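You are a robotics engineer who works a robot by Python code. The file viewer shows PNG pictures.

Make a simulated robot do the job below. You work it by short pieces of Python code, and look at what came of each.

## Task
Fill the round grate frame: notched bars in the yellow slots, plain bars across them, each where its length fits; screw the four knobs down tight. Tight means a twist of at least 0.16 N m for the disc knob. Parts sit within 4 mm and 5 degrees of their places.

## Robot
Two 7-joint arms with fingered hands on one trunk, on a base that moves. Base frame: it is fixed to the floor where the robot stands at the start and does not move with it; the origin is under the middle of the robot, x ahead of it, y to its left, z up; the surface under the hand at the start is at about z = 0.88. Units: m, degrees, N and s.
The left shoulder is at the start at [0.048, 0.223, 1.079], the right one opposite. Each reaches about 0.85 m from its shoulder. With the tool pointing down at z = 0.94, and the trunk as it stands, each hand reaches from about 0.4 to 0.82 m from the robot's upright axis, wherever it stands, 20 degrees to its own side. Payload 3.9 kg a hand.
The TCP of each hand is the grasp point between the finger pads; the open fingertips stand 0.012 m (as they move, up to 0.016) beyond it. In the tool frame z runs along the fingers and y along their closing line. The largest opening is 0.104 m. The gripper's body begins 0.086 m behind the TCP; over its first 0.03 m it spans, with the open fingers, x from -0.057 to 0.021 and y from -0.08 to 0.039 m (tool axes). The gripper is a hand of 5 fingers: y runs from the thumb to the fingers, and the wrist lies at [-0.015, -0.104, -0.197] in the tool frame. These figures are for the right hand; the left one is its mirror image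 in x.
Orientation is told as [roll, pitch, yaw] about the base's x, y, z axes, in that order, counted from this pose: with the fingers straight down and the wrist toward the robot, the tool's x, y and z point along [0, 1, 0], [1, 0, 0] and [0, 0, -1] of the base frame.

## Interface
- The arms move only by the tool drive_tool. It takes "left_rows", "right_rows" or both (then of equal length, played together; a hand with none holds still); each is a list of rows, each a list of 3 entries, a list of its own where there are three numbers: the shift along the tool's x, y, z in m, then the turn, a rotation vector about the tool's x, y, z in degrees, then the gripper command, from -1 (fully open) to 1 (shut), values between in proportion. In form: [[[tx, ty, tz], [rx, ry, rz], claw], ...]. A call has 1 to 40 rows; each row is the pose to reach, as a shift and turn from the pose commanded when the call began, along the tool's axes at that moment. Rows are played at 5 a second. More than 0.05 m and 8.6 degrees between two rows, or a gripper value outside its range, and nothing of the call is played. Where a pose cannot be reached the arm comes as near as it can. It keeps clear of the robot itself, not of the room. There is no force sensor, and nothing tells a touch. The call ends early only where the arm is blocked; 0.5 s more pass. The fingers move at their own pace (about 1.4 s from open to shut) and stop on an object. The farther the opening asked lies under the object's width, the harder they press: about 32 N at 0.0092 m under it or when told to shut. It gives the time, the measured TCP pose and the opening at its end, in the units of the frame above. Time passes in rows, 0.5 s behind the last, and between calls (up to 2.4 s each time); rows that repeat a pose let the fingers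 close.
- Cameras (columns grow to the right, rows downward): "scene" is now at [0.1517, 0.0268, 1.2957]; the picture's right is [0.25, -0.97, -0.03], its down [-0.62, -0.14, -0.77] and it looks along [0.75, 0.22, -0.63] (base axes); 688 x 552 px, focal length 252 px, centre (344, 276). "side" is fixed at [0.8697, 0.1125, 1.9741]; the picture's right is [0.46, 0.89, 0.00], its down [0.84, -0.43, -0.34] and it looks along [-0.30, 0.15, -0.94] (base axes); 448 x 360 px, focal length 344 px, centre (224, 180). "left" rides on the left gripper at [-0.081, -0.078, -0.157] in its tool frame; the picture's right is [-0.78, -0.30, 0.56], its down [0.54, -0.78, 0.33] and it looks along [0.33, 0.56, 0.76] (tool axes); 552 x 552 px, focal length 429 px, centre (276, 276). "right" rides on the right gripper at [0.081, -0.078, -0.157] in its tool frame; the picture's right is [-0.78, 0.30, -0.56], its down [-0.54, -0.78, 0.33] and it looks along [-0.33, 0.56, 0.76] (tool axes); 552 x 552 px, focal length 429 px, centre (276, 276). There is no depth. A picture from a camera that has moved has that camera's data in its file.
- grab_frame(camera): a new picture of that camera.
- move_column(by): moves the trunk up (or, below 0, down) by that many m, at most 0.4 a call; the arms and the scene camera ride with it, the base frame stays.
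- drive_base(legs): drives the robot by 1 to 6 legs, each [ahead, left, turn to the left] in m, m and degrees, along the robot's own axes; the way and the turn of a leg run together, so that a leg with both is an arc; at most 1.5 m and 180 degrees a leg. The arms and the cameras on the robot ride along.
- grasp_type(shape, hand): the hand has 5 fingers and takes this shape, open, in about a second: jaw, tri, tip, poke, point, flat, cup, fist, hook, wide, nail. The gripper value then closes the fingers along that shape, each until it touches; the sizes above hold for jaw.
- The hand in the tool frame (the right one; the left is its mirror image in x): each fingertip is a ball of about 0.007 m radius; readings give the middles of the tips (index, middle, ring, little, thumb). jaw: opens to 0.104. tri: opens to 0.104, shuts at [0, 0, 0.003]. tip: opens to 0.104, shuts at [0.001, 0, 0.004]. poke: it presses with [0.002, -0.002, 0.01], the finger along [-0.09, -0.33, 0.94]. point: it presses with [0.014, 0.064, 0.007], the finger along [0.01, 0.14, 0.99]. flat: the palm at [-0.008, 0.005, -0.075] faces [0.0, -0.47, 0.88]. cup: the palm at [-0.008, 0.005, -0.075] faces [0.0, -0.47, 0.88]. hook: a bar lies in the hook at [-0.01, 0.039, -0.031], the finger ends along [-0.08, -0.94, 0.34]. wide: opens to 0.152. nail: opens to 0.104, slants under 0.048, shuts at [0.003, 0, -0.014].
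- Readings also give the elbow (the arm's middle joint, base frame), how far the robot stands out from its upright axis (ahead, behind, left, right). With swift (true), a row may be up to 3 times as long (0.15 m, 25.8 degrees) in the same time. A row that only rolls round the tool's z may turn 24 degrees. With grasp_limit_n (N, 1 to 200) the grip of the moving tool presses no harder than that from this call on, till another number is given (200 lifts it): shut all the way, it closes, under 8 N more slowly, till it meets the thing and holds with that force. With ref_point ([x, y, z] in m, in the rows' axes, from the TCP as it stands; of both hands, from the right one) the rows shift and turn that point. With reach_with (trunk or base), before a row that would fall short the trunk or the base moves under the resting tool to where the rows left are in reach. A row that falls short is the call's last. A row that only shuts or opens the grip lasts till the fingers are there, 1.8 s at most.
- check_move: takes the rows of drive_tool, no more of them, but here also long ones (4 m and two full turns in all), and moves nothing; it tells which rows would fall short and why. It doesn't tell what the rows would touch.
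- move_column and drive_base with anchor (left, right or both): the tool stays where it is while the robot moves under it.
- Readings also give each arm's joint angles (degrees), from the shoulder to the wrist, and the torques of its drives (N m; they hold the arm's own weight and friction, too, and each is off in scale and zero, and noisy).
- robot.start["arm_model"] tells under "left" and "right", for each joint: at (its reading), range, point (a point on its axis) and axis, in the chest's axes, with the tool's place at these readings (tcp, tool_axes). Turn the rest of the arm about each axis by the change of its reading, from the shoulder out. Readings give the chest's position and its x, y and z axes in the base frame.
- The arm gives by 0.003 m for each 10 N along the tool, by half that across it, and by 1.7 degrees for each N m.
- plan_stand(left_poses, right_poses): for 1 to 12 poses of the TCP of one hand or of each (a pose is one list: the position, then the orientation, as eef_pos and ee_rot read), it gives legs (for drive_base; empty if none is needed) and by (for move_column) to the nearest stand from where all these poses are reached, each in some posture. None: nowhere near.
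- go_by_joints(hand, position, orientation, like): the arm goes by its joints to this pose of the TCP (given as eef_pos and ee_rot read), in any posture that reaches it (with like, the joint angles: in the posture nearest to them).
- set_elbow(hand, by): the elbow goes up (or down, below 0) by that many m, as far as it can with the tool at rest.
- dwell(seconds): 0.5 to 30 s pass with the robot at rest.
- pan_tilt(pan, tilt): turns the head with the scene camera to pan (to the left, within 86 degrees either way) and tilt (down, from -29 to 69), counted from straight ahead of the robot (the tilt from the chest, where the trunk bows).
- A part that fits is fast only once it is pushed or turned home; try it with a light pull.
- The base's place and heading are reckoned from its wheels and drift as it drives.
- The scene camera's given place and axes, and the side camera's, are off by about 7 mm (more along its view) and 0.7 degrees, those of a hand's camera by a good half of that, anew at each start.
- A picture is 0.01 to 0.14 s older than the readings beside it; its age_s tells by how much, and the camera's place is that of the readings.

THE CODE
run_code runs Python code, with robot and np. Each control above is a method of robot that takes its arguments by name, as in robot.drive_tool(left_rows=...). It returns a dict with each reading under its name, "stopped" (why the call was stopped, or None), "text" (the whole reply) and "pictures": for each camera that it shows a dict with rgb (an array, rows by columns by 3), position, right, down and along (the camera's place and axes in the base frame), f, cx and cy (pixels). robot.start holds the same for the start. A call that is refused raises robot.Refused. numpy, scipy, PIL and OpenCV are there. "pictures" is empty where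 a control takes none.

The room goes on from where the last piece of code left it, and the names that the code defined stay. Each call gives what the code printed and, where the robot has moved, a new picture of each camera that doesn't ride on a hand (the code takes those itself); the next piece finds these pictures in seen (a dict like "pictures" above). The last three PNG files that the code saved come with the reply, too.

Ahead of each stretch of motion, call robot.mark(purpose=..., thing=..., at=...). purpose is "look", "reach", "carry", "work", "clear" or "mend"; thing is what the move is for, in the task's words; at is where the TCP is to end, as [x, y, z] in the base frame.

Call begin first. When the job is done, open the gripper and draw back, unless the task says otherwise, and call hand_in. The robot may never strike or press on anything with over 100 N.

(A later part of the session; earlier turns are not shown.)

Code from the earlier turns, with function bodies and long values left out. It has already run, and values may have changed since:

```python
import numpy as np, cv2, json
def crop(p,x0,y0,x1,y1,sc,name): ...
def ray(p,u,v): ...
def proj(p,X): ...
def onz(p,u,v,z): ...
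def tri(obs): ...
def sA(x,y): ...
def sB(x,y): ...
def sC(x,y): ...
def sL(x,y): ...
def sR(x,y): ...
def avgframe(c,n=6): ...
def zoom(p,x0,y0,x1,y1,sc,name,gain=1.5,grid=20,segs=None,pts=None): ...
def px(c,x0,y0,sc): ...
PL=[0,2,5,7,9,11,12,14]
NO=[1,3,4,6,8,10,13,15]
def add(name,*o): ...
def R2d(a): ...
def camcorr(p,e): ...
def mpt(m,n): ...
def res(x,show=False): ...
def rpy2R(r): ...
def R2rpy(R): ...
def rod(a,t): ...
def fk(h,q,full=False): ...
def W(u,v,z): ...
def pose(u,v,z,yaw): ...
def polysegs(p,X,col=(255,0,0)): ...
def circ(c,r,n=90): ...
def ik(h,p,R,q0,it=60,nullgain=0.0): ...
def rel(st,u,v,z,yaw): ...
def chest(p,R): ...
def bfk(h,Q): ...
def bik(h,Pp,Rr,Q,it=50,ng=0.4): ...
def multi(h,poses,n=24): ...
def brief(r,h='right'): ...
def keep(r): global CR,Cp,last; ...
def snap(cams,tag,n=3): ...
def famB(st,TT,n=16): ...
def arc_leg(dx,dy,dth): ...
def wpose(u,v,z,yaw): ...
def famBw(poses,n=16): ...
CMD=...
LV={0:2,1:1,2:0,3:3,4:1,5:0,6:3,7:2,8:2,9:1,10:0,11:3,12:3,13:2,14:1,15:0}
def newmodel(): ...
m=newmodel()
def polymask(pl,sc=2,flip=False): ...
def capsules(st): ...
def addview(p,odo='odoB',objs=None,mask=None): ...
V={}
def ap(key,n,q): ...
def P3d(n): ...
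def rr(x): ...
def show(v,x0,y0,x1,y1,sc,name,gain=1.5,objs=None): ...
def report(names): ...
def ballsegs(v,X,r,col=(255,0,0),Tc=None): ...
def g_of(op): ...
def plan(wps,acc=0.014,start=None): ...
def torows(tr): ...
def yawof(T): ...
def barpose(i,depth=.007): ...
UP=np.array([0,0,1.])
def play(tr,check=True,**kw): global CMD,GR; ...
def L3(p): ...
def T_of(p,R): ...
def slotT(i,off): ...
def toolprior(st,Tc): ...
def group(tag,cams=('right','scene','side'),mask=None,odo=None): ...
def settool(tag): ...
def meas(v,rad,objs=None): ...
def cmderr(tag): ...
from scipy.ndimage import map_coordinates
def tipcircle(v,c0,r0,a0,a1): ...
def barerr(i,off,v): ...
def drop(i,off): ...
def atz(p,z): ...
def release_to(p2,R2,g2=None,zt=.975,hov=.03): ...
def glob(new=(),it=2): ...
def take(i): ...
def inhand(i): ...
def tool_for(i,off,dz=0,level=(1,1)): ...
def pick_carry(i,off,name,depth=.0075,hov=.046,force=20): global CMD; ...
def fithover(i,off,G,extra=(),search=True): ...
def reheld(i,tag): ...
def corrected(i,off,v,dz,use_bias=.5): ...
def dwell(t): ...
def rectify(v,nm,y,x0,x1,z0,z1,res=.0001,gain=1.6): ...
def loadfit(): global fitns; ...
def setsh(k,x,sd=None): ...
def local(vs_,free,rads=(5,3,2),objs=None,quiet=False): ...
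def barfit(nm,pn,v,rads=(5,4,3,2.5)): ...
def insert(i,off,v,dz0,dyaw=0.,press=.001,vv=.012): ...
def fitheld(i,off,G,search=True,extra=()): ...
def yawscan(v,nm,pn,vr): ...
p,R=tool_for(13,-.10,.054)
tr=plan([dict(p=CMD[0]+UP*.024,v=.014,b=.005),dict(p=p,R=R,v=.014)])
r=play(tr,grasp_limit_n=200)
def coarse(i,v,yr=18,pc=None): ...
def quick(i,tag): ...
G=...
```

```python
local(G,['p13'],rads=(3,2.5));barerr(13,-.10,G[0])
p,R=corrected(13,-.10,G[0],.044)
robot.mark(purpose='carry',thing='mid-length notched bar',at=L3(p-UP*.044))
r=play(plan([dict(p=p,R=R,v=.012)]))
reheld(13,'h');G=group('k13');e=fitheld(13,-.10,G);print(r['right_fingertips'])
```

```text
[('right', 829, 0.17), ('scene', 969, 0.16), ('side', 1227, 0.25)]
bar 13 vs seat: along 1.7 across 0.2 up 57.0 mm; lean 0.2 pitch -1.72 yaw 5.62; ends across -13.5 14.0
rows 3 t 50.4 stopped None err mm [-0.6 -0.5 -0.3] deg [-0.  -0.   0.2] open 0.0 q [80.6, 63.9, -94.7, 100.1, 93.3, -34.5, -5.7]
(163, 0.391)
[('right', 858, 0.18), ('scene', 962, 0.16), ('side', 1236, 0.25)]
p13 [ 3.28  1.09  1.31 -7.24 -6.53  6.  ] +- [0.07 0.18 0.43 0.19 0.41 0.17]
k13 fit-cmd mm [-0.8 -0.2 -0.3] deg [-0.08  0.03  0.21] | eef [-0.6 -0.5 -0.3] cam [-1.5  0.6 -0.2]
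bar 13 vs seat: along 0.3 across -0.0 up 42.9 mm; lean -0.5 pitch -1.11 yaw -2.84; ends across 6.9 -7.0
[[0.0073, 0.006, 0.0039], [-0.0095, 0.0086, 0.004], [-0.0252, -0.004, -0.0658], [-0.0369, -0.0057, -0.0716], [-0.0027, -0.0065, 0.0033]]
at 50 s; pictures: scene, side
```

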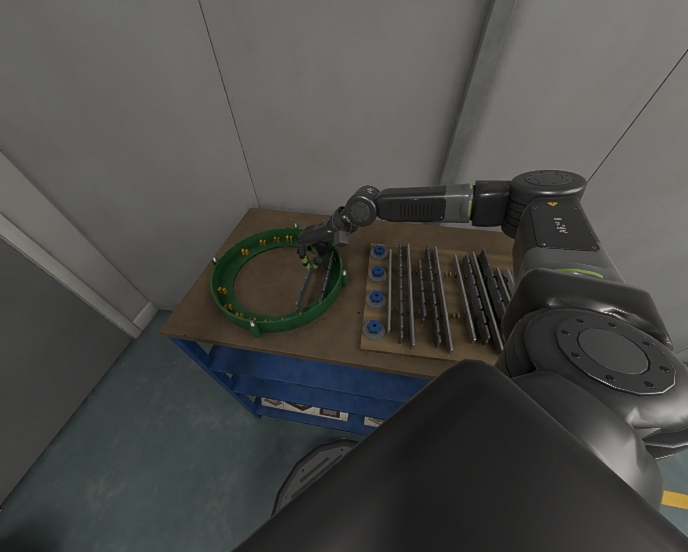

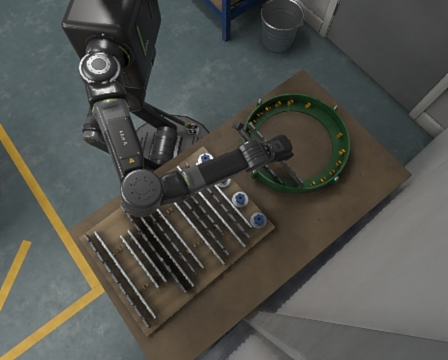

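```python
for k in range(3):
    dwell(.5);G=quick(13,f'l13_{k}')
```

```text
l13_0 50.9 8.6 (161, 0.444) [ 3.13  0.92  1.29 -7.18 -5.18  8.14] 0.0 [0.0098, 0.0058, 0.0044] [-0.0095, 0.0086, 0.004] [-0.0027, -0.0065, 0.0033]
l13_1 51.4 8.8 (160, 0.49) [ 2.82  0.74  1.68 -6.68 -4.6   9.51] 0.0 [0.0098, 0.0062, 0.0042] [-0.0084, 0.0083, 0.0041] [-0.0027, -0.0065, 0.0033]
l13_2 51.9 8.8 (162, 0.487) [ 2.81  0.79  1.51 -6.73 -4.23  9.61] 0.0 [0.0098, 0.0062, 0.0042] [-0.0084, 0.0083, 0.0041] [-0.0027, -0.0065, 0.0033]
at 52 s; pictures: scene, side
```

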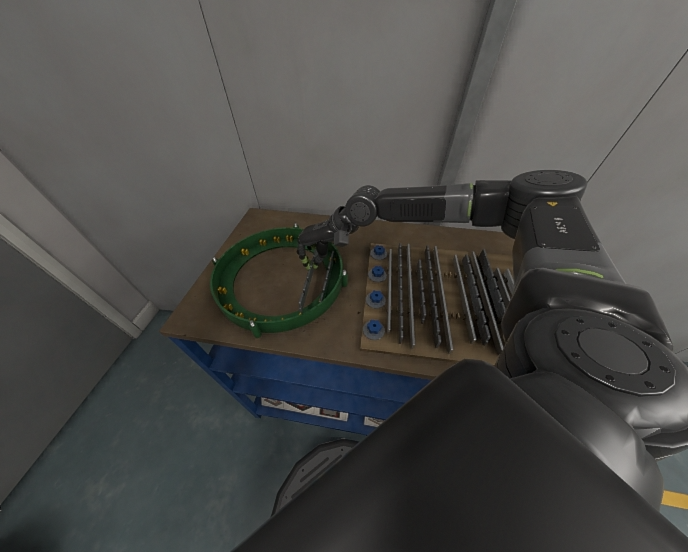

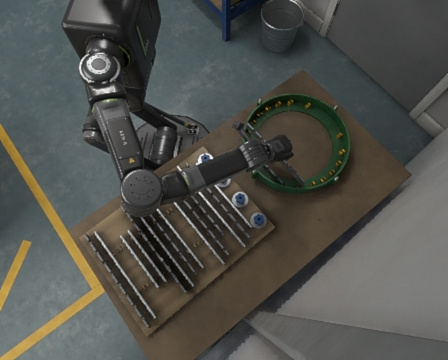

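```python
r=play(plan([dict(p=CMD[0]+UP*.004,v=.002)]),grasp_limit_n=8)
G=quick(13,'m13')
for k in range(2):
    dwell(.5);G=quick(13,f'n13_{k}')
```

```text
rows 2 t 52.8 stopped None err mm [-0.3 -0.5  0.1] deg [ 0.1 -0.   0.2] open 0.0 q [81.0, 64.0, -94.5, 100.3, 93.4, -35.0, -5.5]
m13 52.8 9.3 (172, 0.417) [ 2.13  0.31  0.94 -4.29 -6.48  1.98] 0.0 [0.0085, 0.0087, 0.0039] [-0.0084, 0.0083, 0.0041] [-0.0012, -0.007, 0.0032]
n13_0 53.3 9.8 (192, 0.421) [ 2.08 -0.49  0.38 -2.34 -5.89 -2.01] 0.0 [0.0079, 0.0082, 0.0038] [-0.0092, 0.0071, 0.003] [-0.0019, -0.0078, 0.0034]
n13_1 53.8 10.4 (185, 0.44) [ 2.11 -0.42  0.42 -2.37 -5.31 -1.27] 0.0 [0.0079, 0.0082, 0.0038] [-0.0081, 0.0071, 0.0028] [-0.0016, -0.0081, 0.0036]
at 54 s; pictures: scene, side
```

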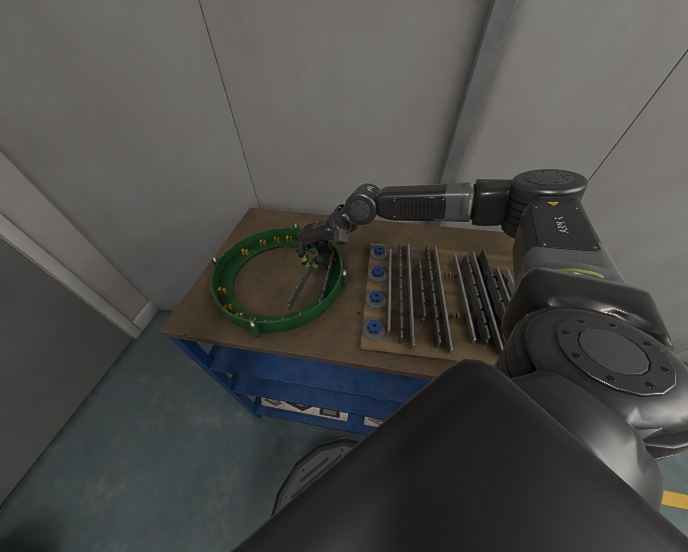

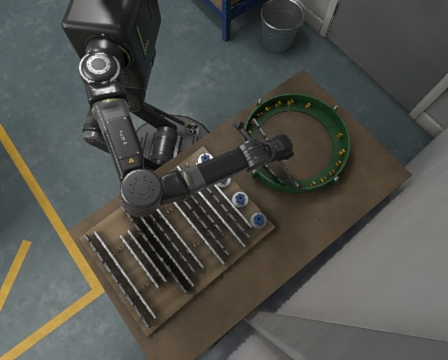

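```python
local(G,['p13'],rads=(3,2.5));barerr(13,-.10,G[0])
p,R=corrected(13,-.10,G[0],.046)
r=play(plan([dict(p=p,R=R,v=.012)],acc=.005))
reheld(13,'i');G=group('o13');e=fitheld(13,-.10,G);print(r['right_fingertips'])
```

```text
[('right', 842, 0.2), ('scene', 968, 0.16), ('side', 1234, 0.25)]
bar 13 vs seat: along -1.3 across 1.2 up 46.7 mm; lean 3.7 pitch 0.75 yaw -9.96; ends across 25.5 -23.2
rows 7 t 55.6 stopped None err mm [ 0.8  0.  -0.6] deg [-0.2  0.1  0.1] open 0.0 q [80.6, 60.4, -91.7, 93.9, 103.8, -44.1, -22.3]
(172, 0.392)
[('right', 892, 0.17), ('scene', 922, 0.16), ('side', 1224, 0.25)]
p13 [ 3.06 -0.28  0.85 -2.73 -7.32 -0.03] +- [0.1  0.18 0.46 0.22 0.37 0.15]
o13 fit-cmd mm [-0.3  0.4  0.2] deg [-0.2   0.07  0.1 ] | eef [ 0.8  0.  -0.6] cam [0.2 1.9 0.8]
bar 13 vs seat: along 1.7 across 0.1 up 46.5 mm; lean -0.4 pitch -1.84 yaw 1.20; ends across -2.8 3.1
[[0.0079, 0.0082, 0.0038], [-0.0095, 0.0076, 0.0024], [-0.0252, -0.004, -0.0658], [-0.0369, -0.0057, -0.0716], [-0.0025, -0.0085, 0.0026]]
at 56 s; pictures: scene, side
```

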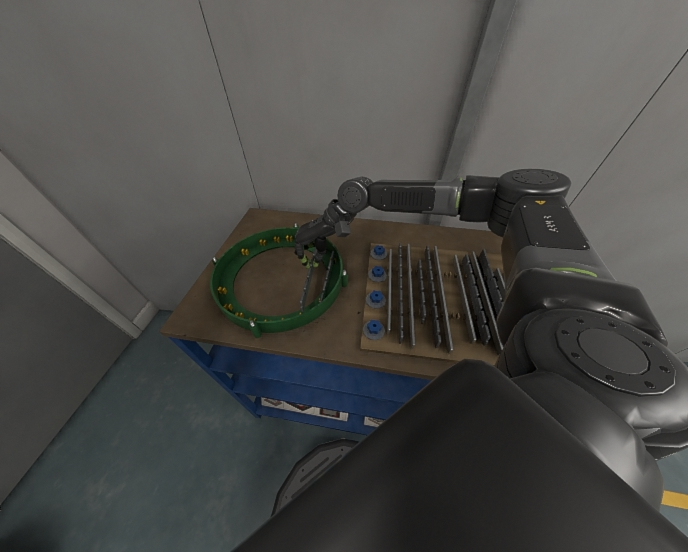

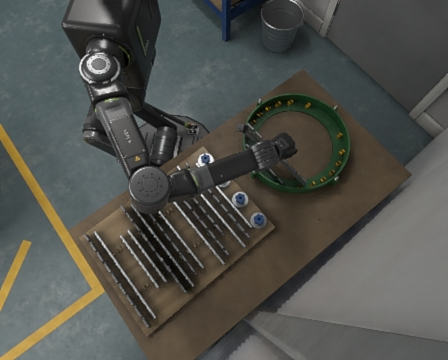

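```python
RY=R2d(yawof(m.pose('ring')))
p,R=corrected(13,-.10,G[0],0)
r=play(plan([dict(p=p+UP*.045+RY@[0,.004,0],R=R,v=.006,b=0),dict(p=p+UP*.034+RY@[0,.004,0],v=.008,b=.003),dict(p=p+UP*.021,v=.008)],acc=.005))
reheld(13,'j');G=group('q13');e=fitheld(13,-.10,G);print(r['right_fingertips'])
show(G[0],0,100,552,552,2,'a.png',gain=1.4)
```

```text
rows 6 t 57.1 stopped None err mm [ 0.3 -0.9  0.3] deg [-0.1  0.  -0. ] open 0.0 q [77.4, 59.6, -92.4, 91.7, 105.6, -40.9, -24.3]
(151, 0.37)
[('right', 807, 0.2), ('scene', 920, 0.16), ('side', 1221, 0.25)]
p13 [ 3.5   0.28  0.82 -5.41  0.07  5.18] +- [0.11 0.17 0.38 0.22 0.5  0.22]
q13 fit-cmd mm [-0.1  0.2  0.8] deg [-0.08  0.05  0.08] | eef [ 0.3 -0.9  0.3] cam [0.8 1.  1. ]
bar 13 vs seat: along -2.2 across -0.5 up 21.9 mm; lean -2.0 pitch 7.11 yaw 5.64; ends across -14.3 13.3
[[0.0095, 0.0074, 0.0046], [-0.0084, 0.0091, 0.0041], [-0.0252, -0.004, -0.0658], [-0.0369, -0.0057, -0.0716], [-0.0038, -0.007, 0.0023]]
at 57 s; pictures: scene, side, a.png
```

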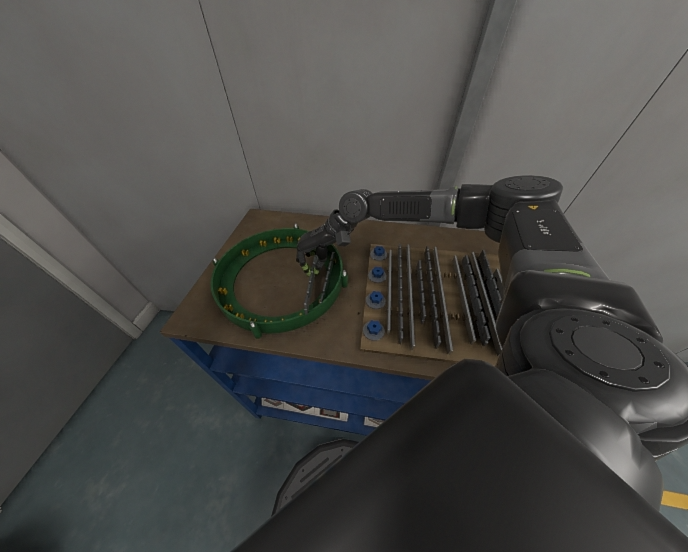

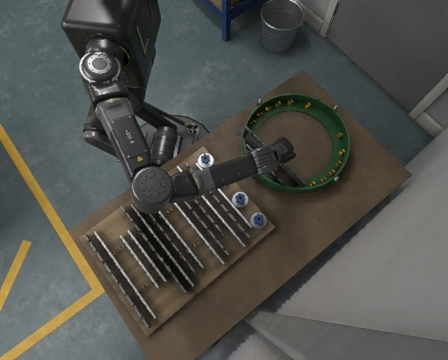

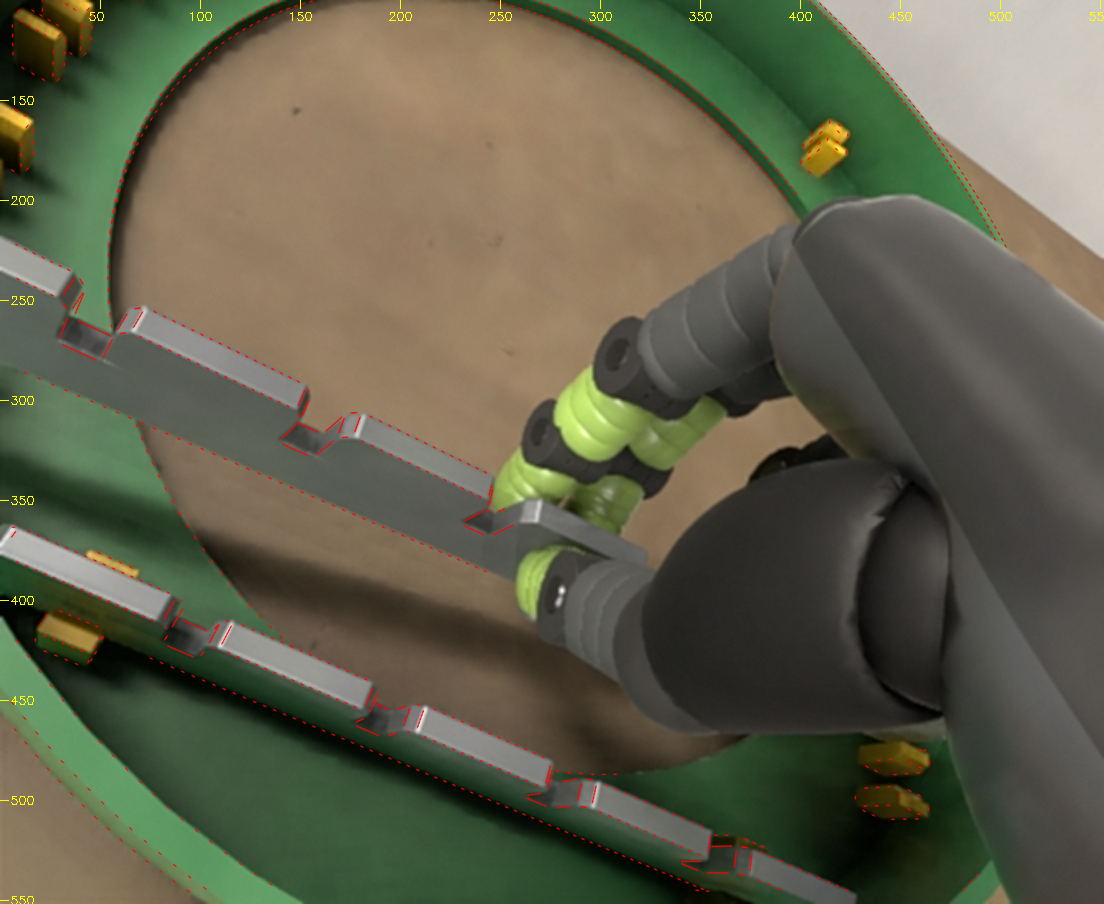

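```python
reheld(13,'k');m.val['p13'][3:]=-4,-2,3;m.mu['p13'][:]=m.val['p13']
p,R=tool_for(13,-.078,.046)
robot.mark(purpose='mend',thing='mid-length notched bar',at=L3(p))
r=play(plan([dict(p=CMD[0]+UP*.022,v=.01,b=.006),dict(p=p,R=R,v=.01)],acc=.006))
G=group('r13');e=fitheld(13,-.10,G);print(r['right_fingertips'])
```

```text
rows 7 t 58.9 stopped None err mm [-0.7  0.5 -0.9] deg [-0.3  0.1 -0. ] open 0.0 q [83.6, 58.6, -96.3, 96.8, 93.3, -38.1, -9.2]
(168, 0.474)
[('right', 814, 0.23), ('scene', 908, 0.16), ('side', 1259, 0.26)]
p13 [ 3.46  0.38 -0.02 -5.42 -0.78  5.92] +- [0.06 0.15 0.34 0.2  0.41 0.17]
r13 fit-cmd mm [-0.6  0.  -0.3] deg [-0.26 -0.03 -0.11] | eef [-0.7  0.5 -0.9] cam [-0.5 -1.2  0.3]
bar 13 vs seat: along -1.0 across 21.7 up 44.9 mm; lean -1.6 pitch 1.04 yaw 2.88; ends across 14.6 28.7
[[0.0095, 0.0074, 0.0046], [-0.0085, 0.0093, 0.0052], [-0.0252, -0.004, -0.0658], [-0.0369, -0.0057, -0.0716], [-0.0038, -0.007, 0.0023]]
at 59 s; pictures: scene, side
```

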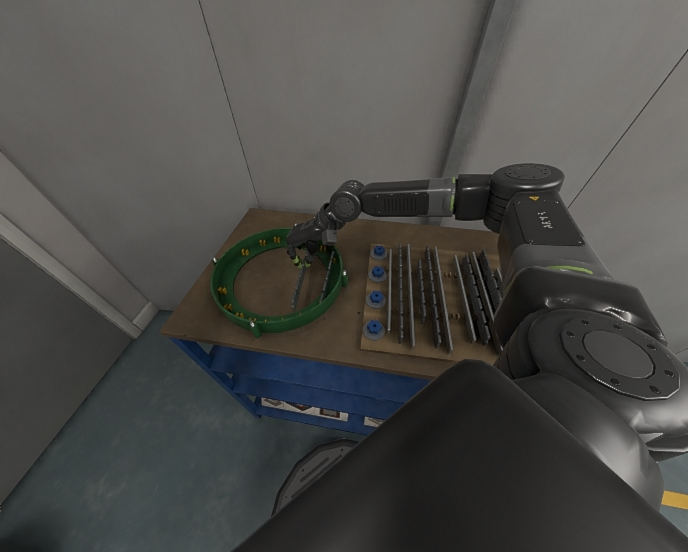

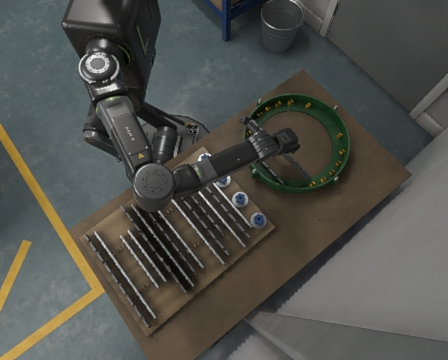

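```python
p,R=corrected(13,-.10,G[0],0)
robot.mark(purpose='carry',thing='mid-length notched bar',at=L3(p))
r=play(plan([dict(p=p+UP*.027+RY@[0,.02,0],R=R,v=.01,b=.005),dict(p=p+UP*.024,v=.008)],acc=.006))
reheld(13,'l');G=group('t13');e=fitheld(13,-.10,G);print(r['right_fingertips'])
```

```text
rows 6 t 60.6 stopped None err mm [-0.4  0.5 -0.2] deg [-0.2  0.1  0.4] open 0.0 q [80.6, 62.6, -97.4, 100.3, 87.6, -32.9, -5.4]
(166, 0.363)
[('right', 771, 0.23), ('scene', 930, 0.15), ('side', 1242, 0.25)]
p13 [ 3.19  0.34 -0.24 -5.33 -0.57  5.54] +- [0.05 0.11 0.26 0.2  0.24 0.1 ]
t13 fit-cmd mm [ 0.3  0.3 -0.1] deg [-0.19  0.04  0.27] | eef [-0.4  0.5 -0.2] cam [1.4 0.4 0.6]
bar 13 vs seat: along 0.3 across 0.2 up 23.7 mm; lean 0.0 pitch 0.30 yaw -0.02; ends across 0.2 0.1
[[0.0095, 0.0074, 0.0046], [-0.0085, 0.0093, 0.0052], [-0.0252, -0.004, -0.0658], [-0.0369, -0.0057, -0.0716], [-0.0031, -0.007, 0.0033]]
at 61 s; pictures: scene, side
```

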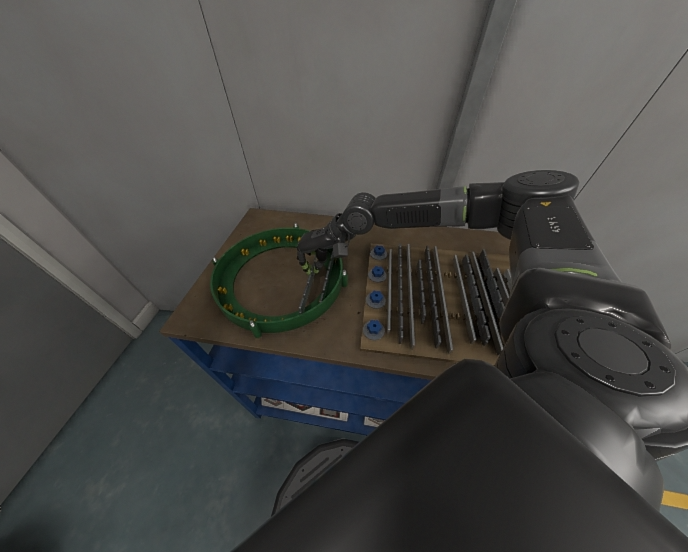

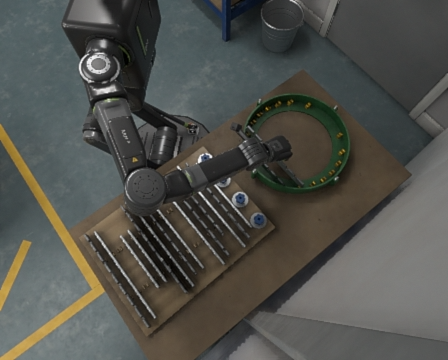

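```python
r=play(plan([dict(p=CMD[0]+RY@[-.0002,-.0002,-.0242],v=.008)],acc=.008))
reheld(13,'m');G=group('u13');e=fitheld(13,-.10,G);print(r['right_fingertips'],r['right_joint torques'])
show(G[0],0,100,552,552,2,'a.png',gain=1.6)
```

```text
rows 4 t 62.2 stopped None err mm [0.9 0.9 0.8] deg [-0.   0.1 -0.1] open 0.0 q [77.8, 61.5, -97.9, 98.8, 85.7, -30.0, -4.9]
(151, 0.312)
[('right', 721, 0.21), ('scene', 877, 0.15), ('side', 1241, 0.25)]
p13 [ 3.24  0.03  0.87 -6.06 -2.27  5.22] +- [0.06 0.16 0.38 0.24 0.45 0.19]
u13 fit-cmd mm [0.3 0.9 0.8] deg [-0.06  0.07  0.02] | eef [0.9 0.9 0.8] cam [-0.6  1.3  2.2]
bar 13 vs seat: along 0.8 across -0.1 up 1.5 mm; lean -0.6 pitch -1.34 yaw -0.76; ends across 1.8 -2.0
[[0.0095, 0.0074, 0.0046], [-0.0085, 0.0093, 0.0052], [-0.0252, -0.004, -0.0658], [-0.0369, -0.0057, -0.0716], [-0.0031, -0.007, 0.0033]] [12.2, 3.67, 9.44, 0.3, -0.04, 0.81, -0.01]
at 62 s; pictures: scene, side, a.png
```

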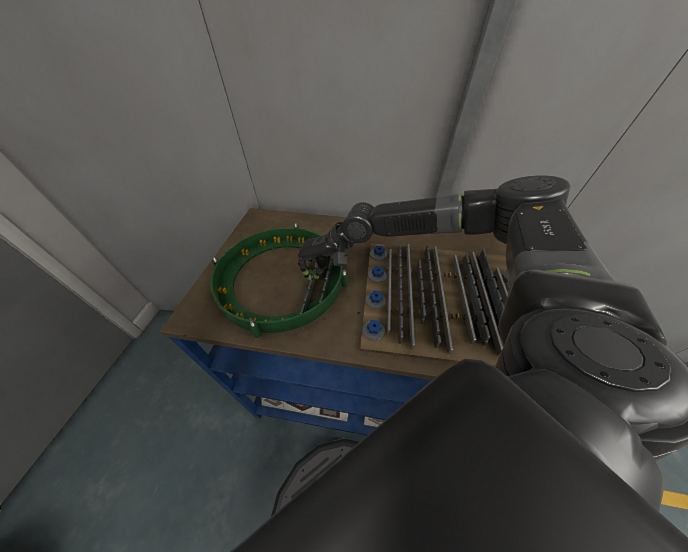

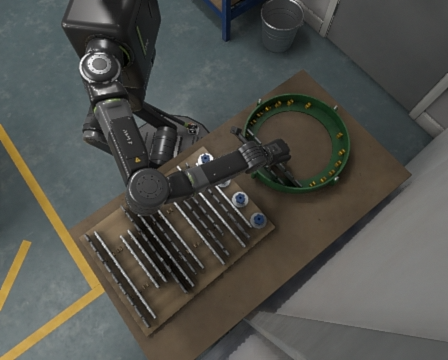

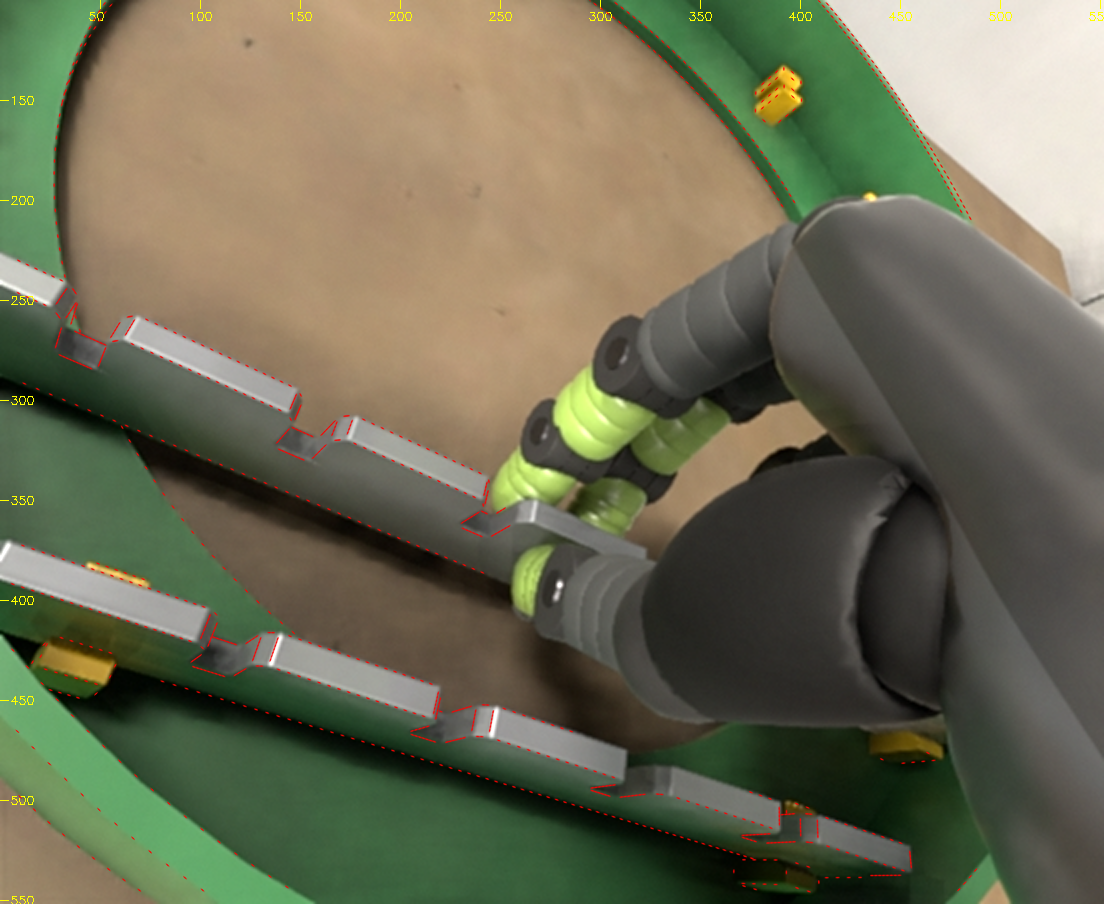

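```python
GO=g_of(.015)
p2,R2_=barpose(8,.009)
robot.mark(purpose='reach',thing='mid-length notched bar',at=L3(p2))
r=play(release_to(p2,R2_),grasp_limit_n=200);drop(13,-.10);print(r['right_fingertips'])
G=group('h8');local(G,[],rads=(3,2));cmderr('h8')
show(G[1],260,215,370,335,7,'b.png',gain=1.8);zoom(G[2],235,120,320,200,8,'c.png',gain=1.8,grid=0)
```

```text
rows 18 t 67.4 stopped None err mm [-0.9 -2.9 -0.7] deg [0.  0.  0.2] open 0.015 q [85.3, 117.9, -103.0, 97.4, 129.1, -63.0, -83.8]
[[0.0088, 0.0156, 0.0039], [-0.0091, 0.014, 0.0027], [-0.0244, -0.006, -0.0547], [-0.0367, -0.0093, -0.0624], [-0.0002, -0.0159, 0.0038]]
[('right', 1909, 0.32), ('scene', 1182, 0.15), ('side', 1299, 0.23)]
h8 fit-cmd mm [-0.6 -2.1  0.7] deg [0.1  0.01 0.12] | eef [-0.9 -2.9 -0.7] cam [-0.4 -0.2  0.7]
at 67 s; pictures: scene, side, b.png, c.png
```

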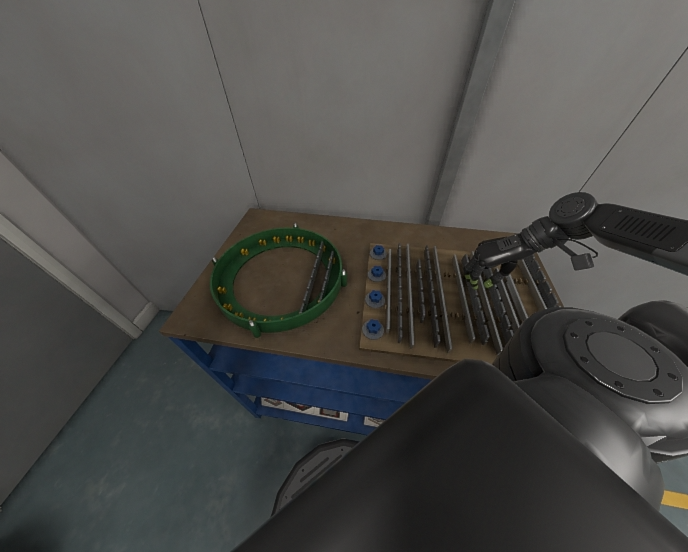

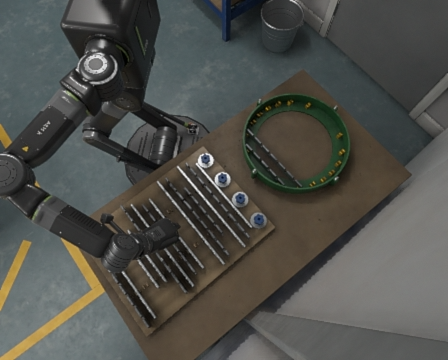

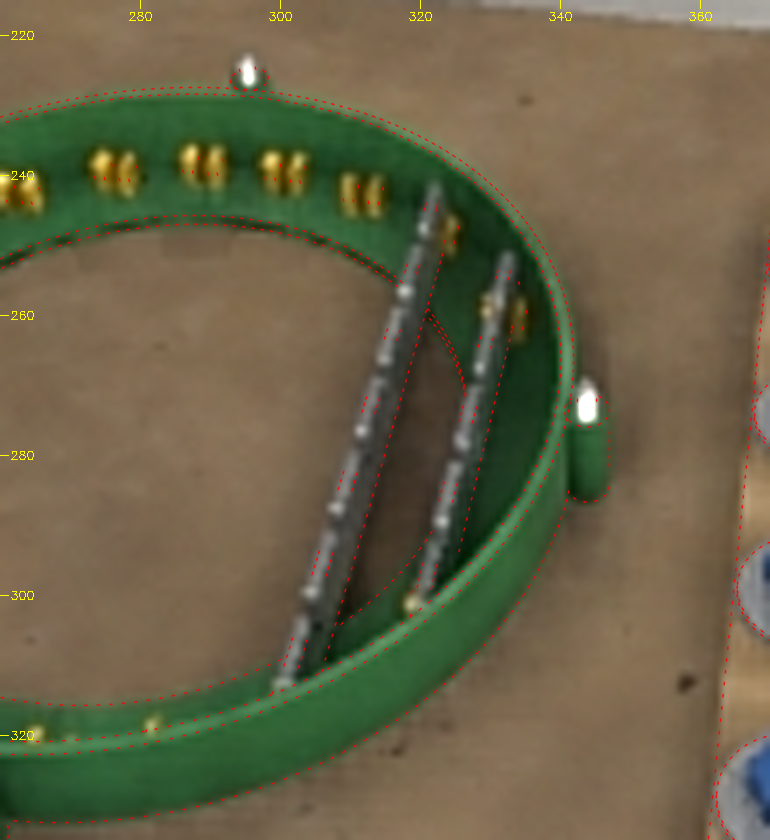

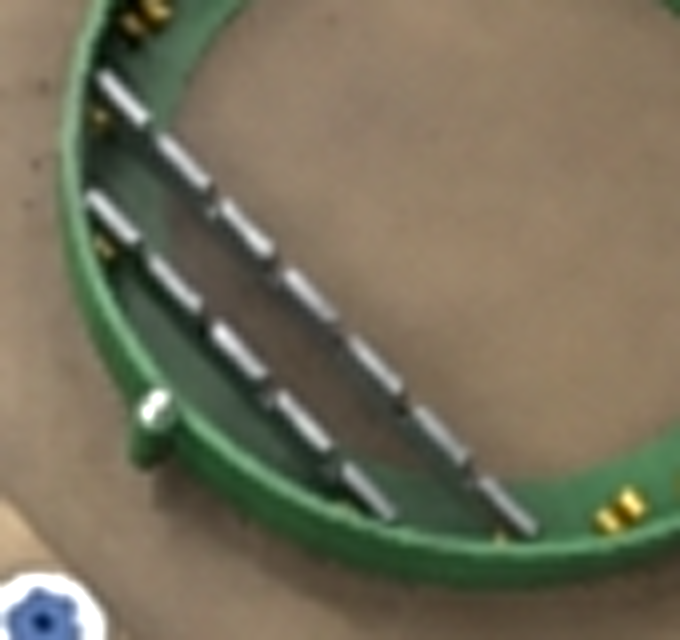

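```python
def grasp_pose(i,depth,v,k=.6):
    pg,Rg=barpose(i,depth);T=m.tool(v);c=v['state']['cmd'];ep=T[:3,3]-c[0]
    return pg-k*ep*[1,1,0],Rg
pg,Rg=grasp_pose(8,.009,G[0]);GH=.98
tr=plan([dict(p=pg,R=Rg,v=.012)]);tr.append((pg,Rg,GH))
robot.mark(purpose='reach',thing='mid-length notched bar',at=L3(pg));r=play(tr);print(r['right_fingertips'])
Q=snap(['right'],'g8');zoom(Q['right'],100,250,400,450,3,'a.png',gain=1.5,grid=0)
```

```text
rows 4 t 70.2 stopped None err mm [ 0.2 -1.5 -2.1] deg [0.  0.  0.1] open 0.0007 q [88.1, 115.9, -110.0, 95.6, 129.3, -59.3, -86.4]
[[0.0085, 0.0068, 0.0042], [-0.0082, 0.0069, 0.0035], [-0.0255, -0.0073, -0.063], [-0.0357, -0.0083, -0.0681], [-0.0001, -0.0055, 0.0013]]
at 70 s; pictures: scene, side, a.png
```

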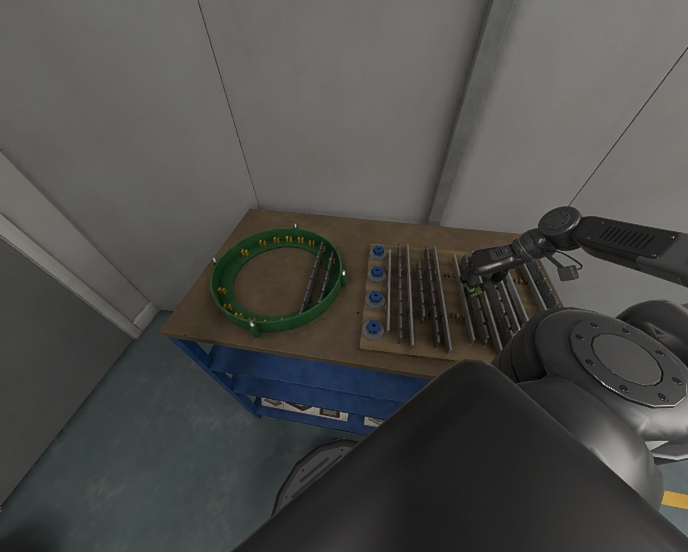

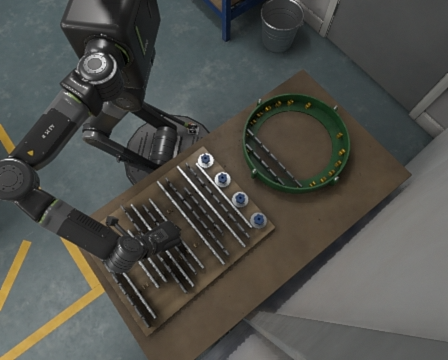

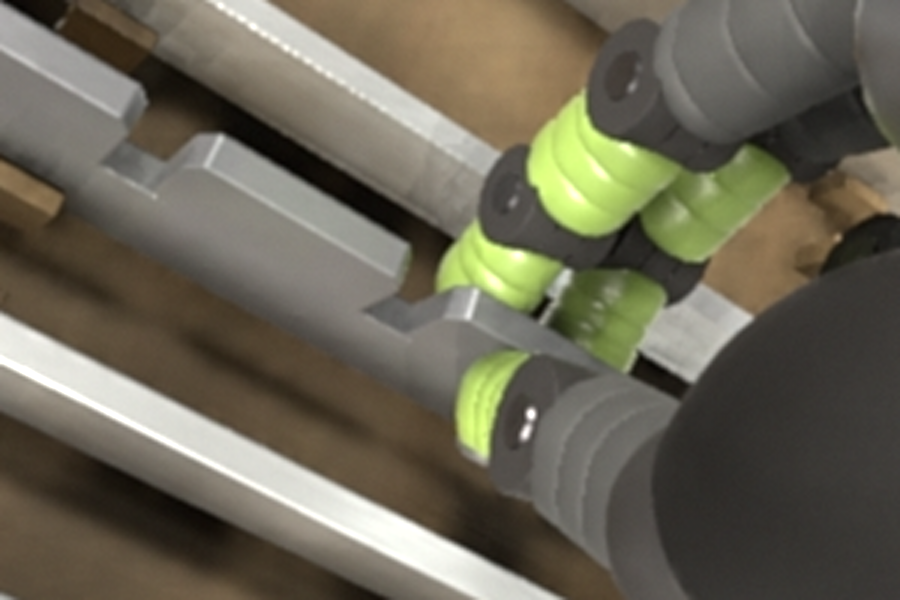

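```python
take(8);m.mu['p8'][3]=m.val['p8'][3]=-4
p,R=tool_for(8,.10,.046)
robot.mark(purpose='carry',thing='mid-length notched bar',at=L3(p-UP*.046))
r=play(plan([dict(p=pg+UP*.018,v=.012,b=0),dict(p=atz(pg,.985),v=.025)]))
G=quick(8,'l8');show(G[0],0,100,552,552,2,'a.png',gain=1.5,objs=['h8'])
```

```text
rows 5 t 71.8 stopped None err mm [ 0.7 -1.4  1.6] deg [0.  0.  0.1] open 0.0006 q [85.6, 119.0, -96.8, 98.7, 127.7, -67.8, -79.1]
l8 71.8 7.6 (154, 0.17) [-0.33 -0.2  -3.44 -4.03 -0.46  1.75] 0.0006 [0.0102, 0.0062, 0.0043] [-0.0082, 0.0069, 0.0035] [-0.0001, -0.0055, 0.0013]
at 72 s; pictures: scene, side, a.png
```

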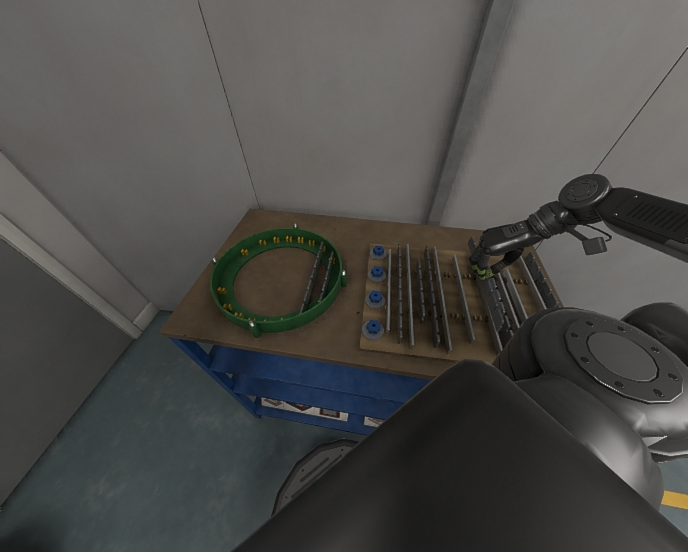

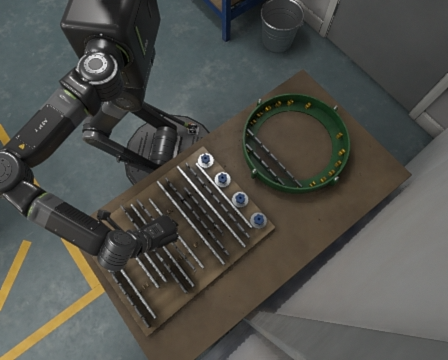

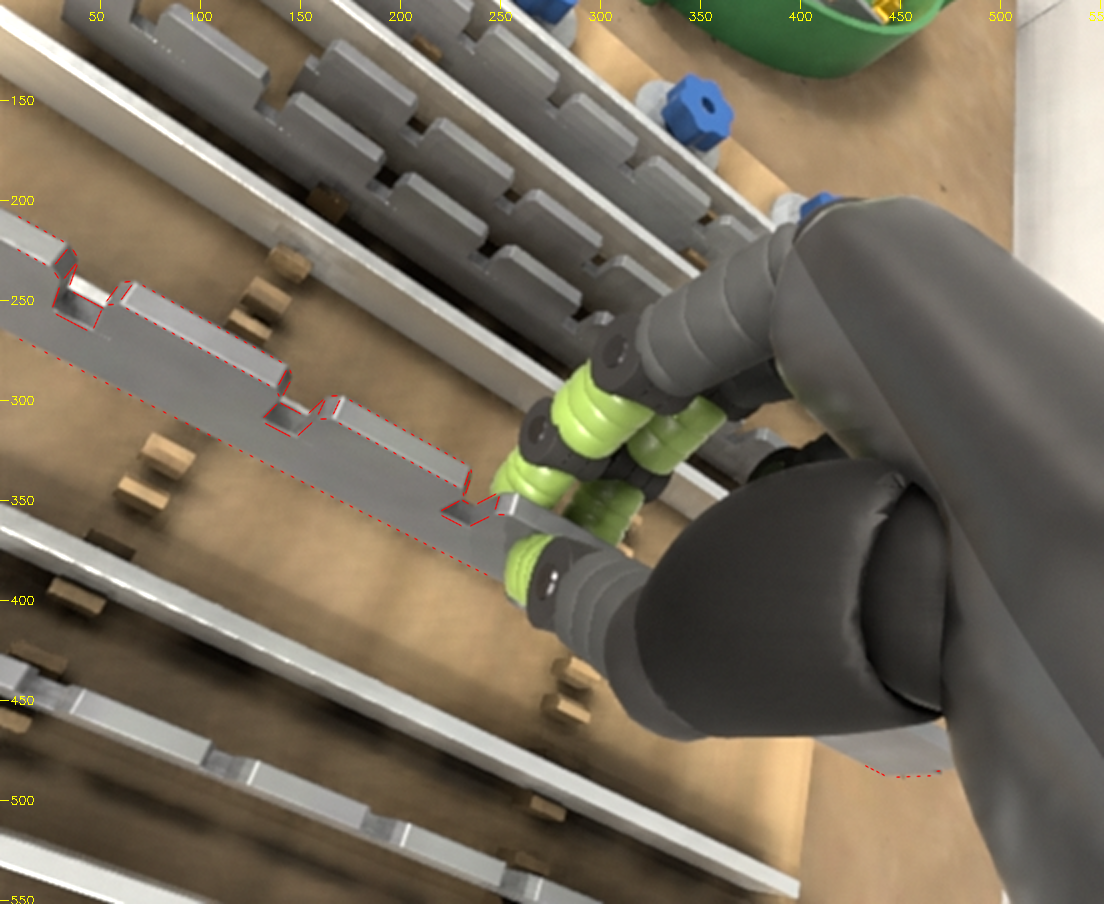

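```python
def handmask(extra=()):
    return polymask([(1104,520),(920,385),(830,385),(630,500),(595,520),(550,580),(515,620),(485,680),(485,715),(497,745),(497,800),(520,850),(590,875),(625,925),(690,950),(930,932),(955,975),(1010,1104),(1104,1104)])
MN=handmask()
p,R=tool_for(8,.095,.046)
r=play(plan([dict(p=atz(p,.985),R=R),dict(p=p,v=.018)],acc=.010))
reheld(8,'a');G=group('c8');e=fitheld(8,.10,G,extra=['r13','r6']);print(r['right_fingertips'])
show(G[0],0,100,552,552,2,'a.png',gain=1.5)
```

```text
rows 20 t 76.8 stopped None err mm [ 0.5 -1.6 -1.2] deg [-0.   0.2  0. ] open 0.0007 q [82.3, 28.5, -91.3, 64.7, 95.2, -42.0, -13.3]
(189, 0.336)
[('right', 416, 0.16), ('scene', 679, 0.15), ('side', 1356, 0.25)]
p8 [-0.09 -0.32 -4.5  -5.08 -0.61  0.12] +- [0.04 0.08 0.18 0.15 0.12 0.05]
r13 [ -0.   -99.44   5.37   0.12   0.03  -0.02] +- [2.   0.87 1.89 1.43 0.58 0.31]
r6 [  -0.24 -139.07    4.79    0.47    0.03    0.13] +- [1.99 0.89 1.89 1.54 0.59 0.44]
c8 fit-cmd mm [ 1.4 -0.6 -0.3] deg [0.01 0.11 0.1 ] | eef [ 0.5 -1.6 -1.2] cam [ 0.3 -1.   1.3]
bar 8 vs seat: along 1.4 across -6.3 up 44.6 mm; lean -1.0 pitch 0.07 yaw -1.54; ends across -2.5 -10.1
[[0.0086, 0.0063, 0.0036], [-0.0099, 0.0067, 0.0036], [-0.0249, -0.0051, -0.0666], [-0.0378, -0.0066, -0.0713], [0.0014, -0.0076, 0.0013]]
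at 77 s; pictures: scene, side, a.png
```

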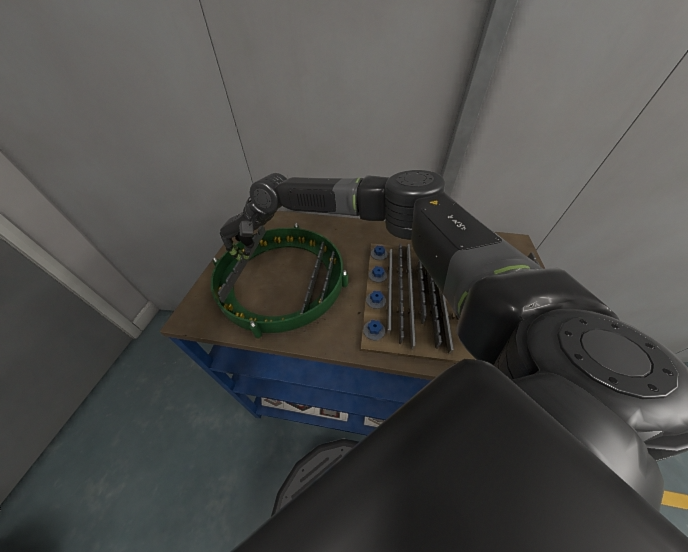

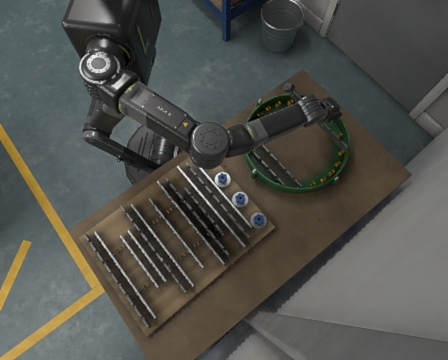

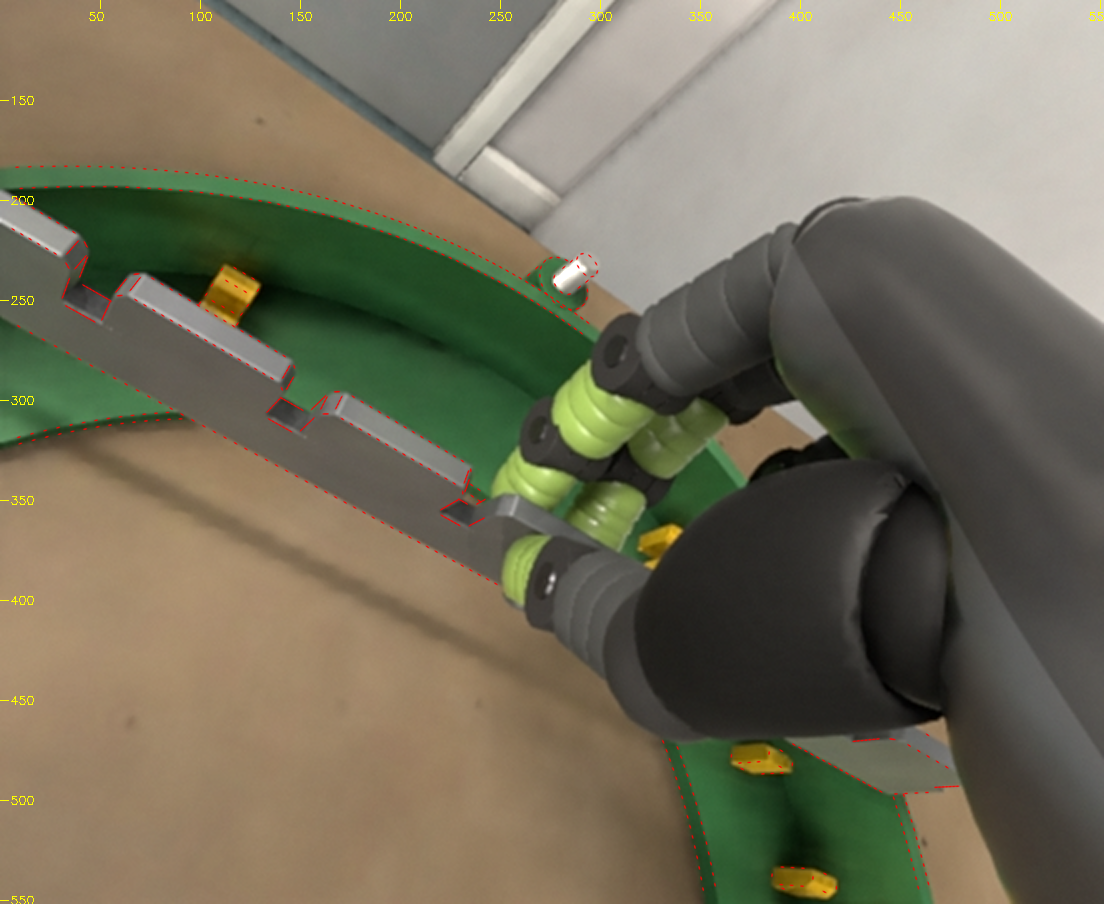

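```python
p,R=corrected(8,.10,G[0],0)
r=play(plan([dict(p=p+UP*.035+RY@[0,-.005,0],R=R,v=.008,b=.004),dict(p=p+UP*.021,v=.008)],acc=.008))
reheld(8,'b');G=group('d8');e=fitheld(8,.10,G);print(r['right_fingertips'])
```

```text
rows 4 t 78.3 stopped None err mm [-0.4  0.3  0.3] deg [-0.3  0.1  0.2] open 0.0007 q [79.0, 26.7, -89.8, 61.4, 96.4, -40.4, -18.6]
(189, 0.255)
[('right', 425, 0.17), ('scene', 583, 0.15), ('side', 1370, 0.26)]
p8 [ 0.04 -0.73 -3.58 -4.81 -0.49  0.22] +- [0.04 0.08 0.19 0.16 0.11 0.04]
d8 fit-cmd mm [-0.2  0.7 -0.1] deg [-0.23  0.06  0.2 ] | eef [-0.4  0.3  0.3] cam [ 0.7  0.1 -0. ]
bar 8 vs seat: along -0.6 across 0.7 up 21.7 mm; lean 0.0 pitch 0.16 yaw 0.26; ends across 0.1 1.3
[[0.0086, 0.0063, 0.0036], [-0.0099, 0.0067, 0.0036], [-0.0249, -0.0051, -0.0666], [-0.0378, -0.0066, -0.0713], [0.0014, -0.0076, 0.0013]]
at 78 s; pictures: scene, side
```

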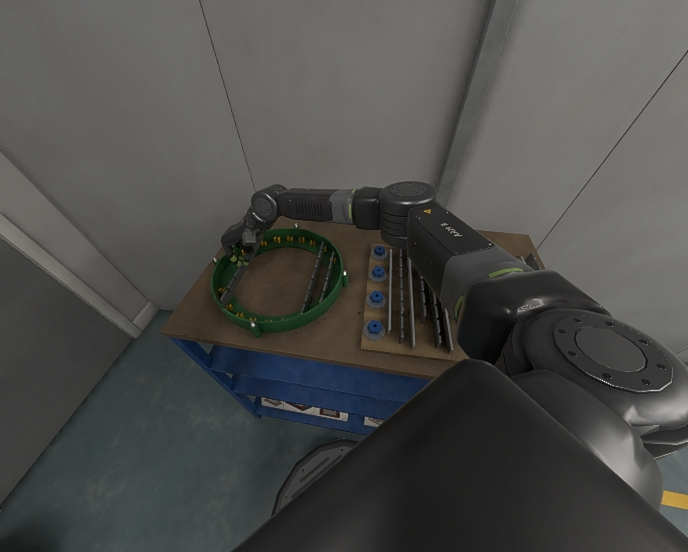

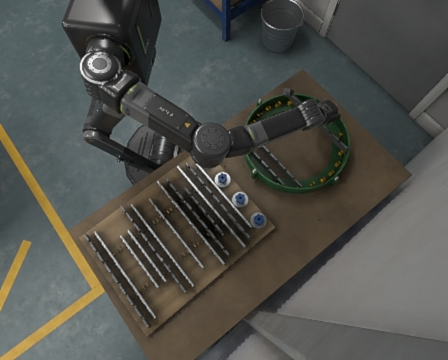

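```python
def fine(e,i,dz,tgt_along=.0003):
    """relative correction from the measured error e (bar vs seat)"""
    Rs=slotT(i,0)[:3,:3];return CMD[0]+Rs@[tgt_along-e[0],-e[1],0]*.8+UP*(dz-e[2]),R2d(-e[5]*.8)@CMD[1]
def seated(e): return abs(e[2])<.003 and abs(e[1])<.002 and abs(e[4])<1.8 and abs(e[5])<1.2
def seat(i,off,e):
    p,R=fine(e,i,0)
    r=play(plan([dict(p=p+UP*.0175,R=R,v=.006,b=0),dict(p=p-UP*.0007,v=.008)],acc=.008))
    reheld(i,'s');G=group(f's{i}');e=fitheld(i,off,G,search=False);print(r['right_joint torques']);return G,e
def next_bar(i,off,j,name,depth=.009):
    p2,R2_=barpose(j,depth);robot.mark(purpose='reach',thing=name,at=L3(p2))
    r=play(release_to(p2,R2_));drop(i,off);G=group(f'h{j}');local(G,[],rads=(3,2));cmderr(f'h{j}');return G
G,e=seat(8,.10,e);show(G[0],0,100,552,552,2,'a.png',gain=1.5)
if seated(e):
    G=next_bar(8,.10,4,'longer notched bar');show(G[1],205,215,370,340,6,'b.png',gain=1.8)
```

```text
rows 4 t 79.3 stopped None err mm [ 1.8 -0.9  1. ] deg [ 0.   0.3 -0.1] open 0.0007 q [76.6, 26.2, -89.2, 59.9, 96.2, -38.5, -20.0]
(187, 0.163)
[('right', 429, 0.13), ('scene', 530, 0.15), ('side', 1377, 0.25)]
p8 [ 0.03 -0.67 -3.68 -5.14 -0.65  0.35] +- [0.05 0.1  0.22 0.16 0.13 0.05]
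s8 fit-cmd mm [0.2 0.6 1.8] deg [ 0.09  0.18 -0.04] | eef [ 1.8 -0.9  1. ] cam [1.  1.  2.8]
bar 8 vs seat: along 0.5 across -0.0 up 1.1 mm; lean 0.0 pitch 0.05 yaw -0.07; ends across 0.2 -0.2
[18.47, 0.5, 9.93, 0.81, 0.16, 1.12, -0.02]
rows 20 t 85.3 stopped None err mm [-0.6  0.4  0.7] deg [ 0.1  0.1 -0.2] open 0.0169 q [79.6, 108.5, -98.3, 108.2, 122.8, -50.1, -65.4]
[('right', 1603, 0.25), ('scene', 1150, 0.14), ('side', 1256, 0.25)]
h4 fit-cmd mm [-0.9  0.2  0.2] deg [ 0.05  0.09 -0.21] | eef [-0.6  0.4  0.7] cam [-0.2  0.4  1.4]
at 85 s; pictures: scene, side, a.png, b.png
```

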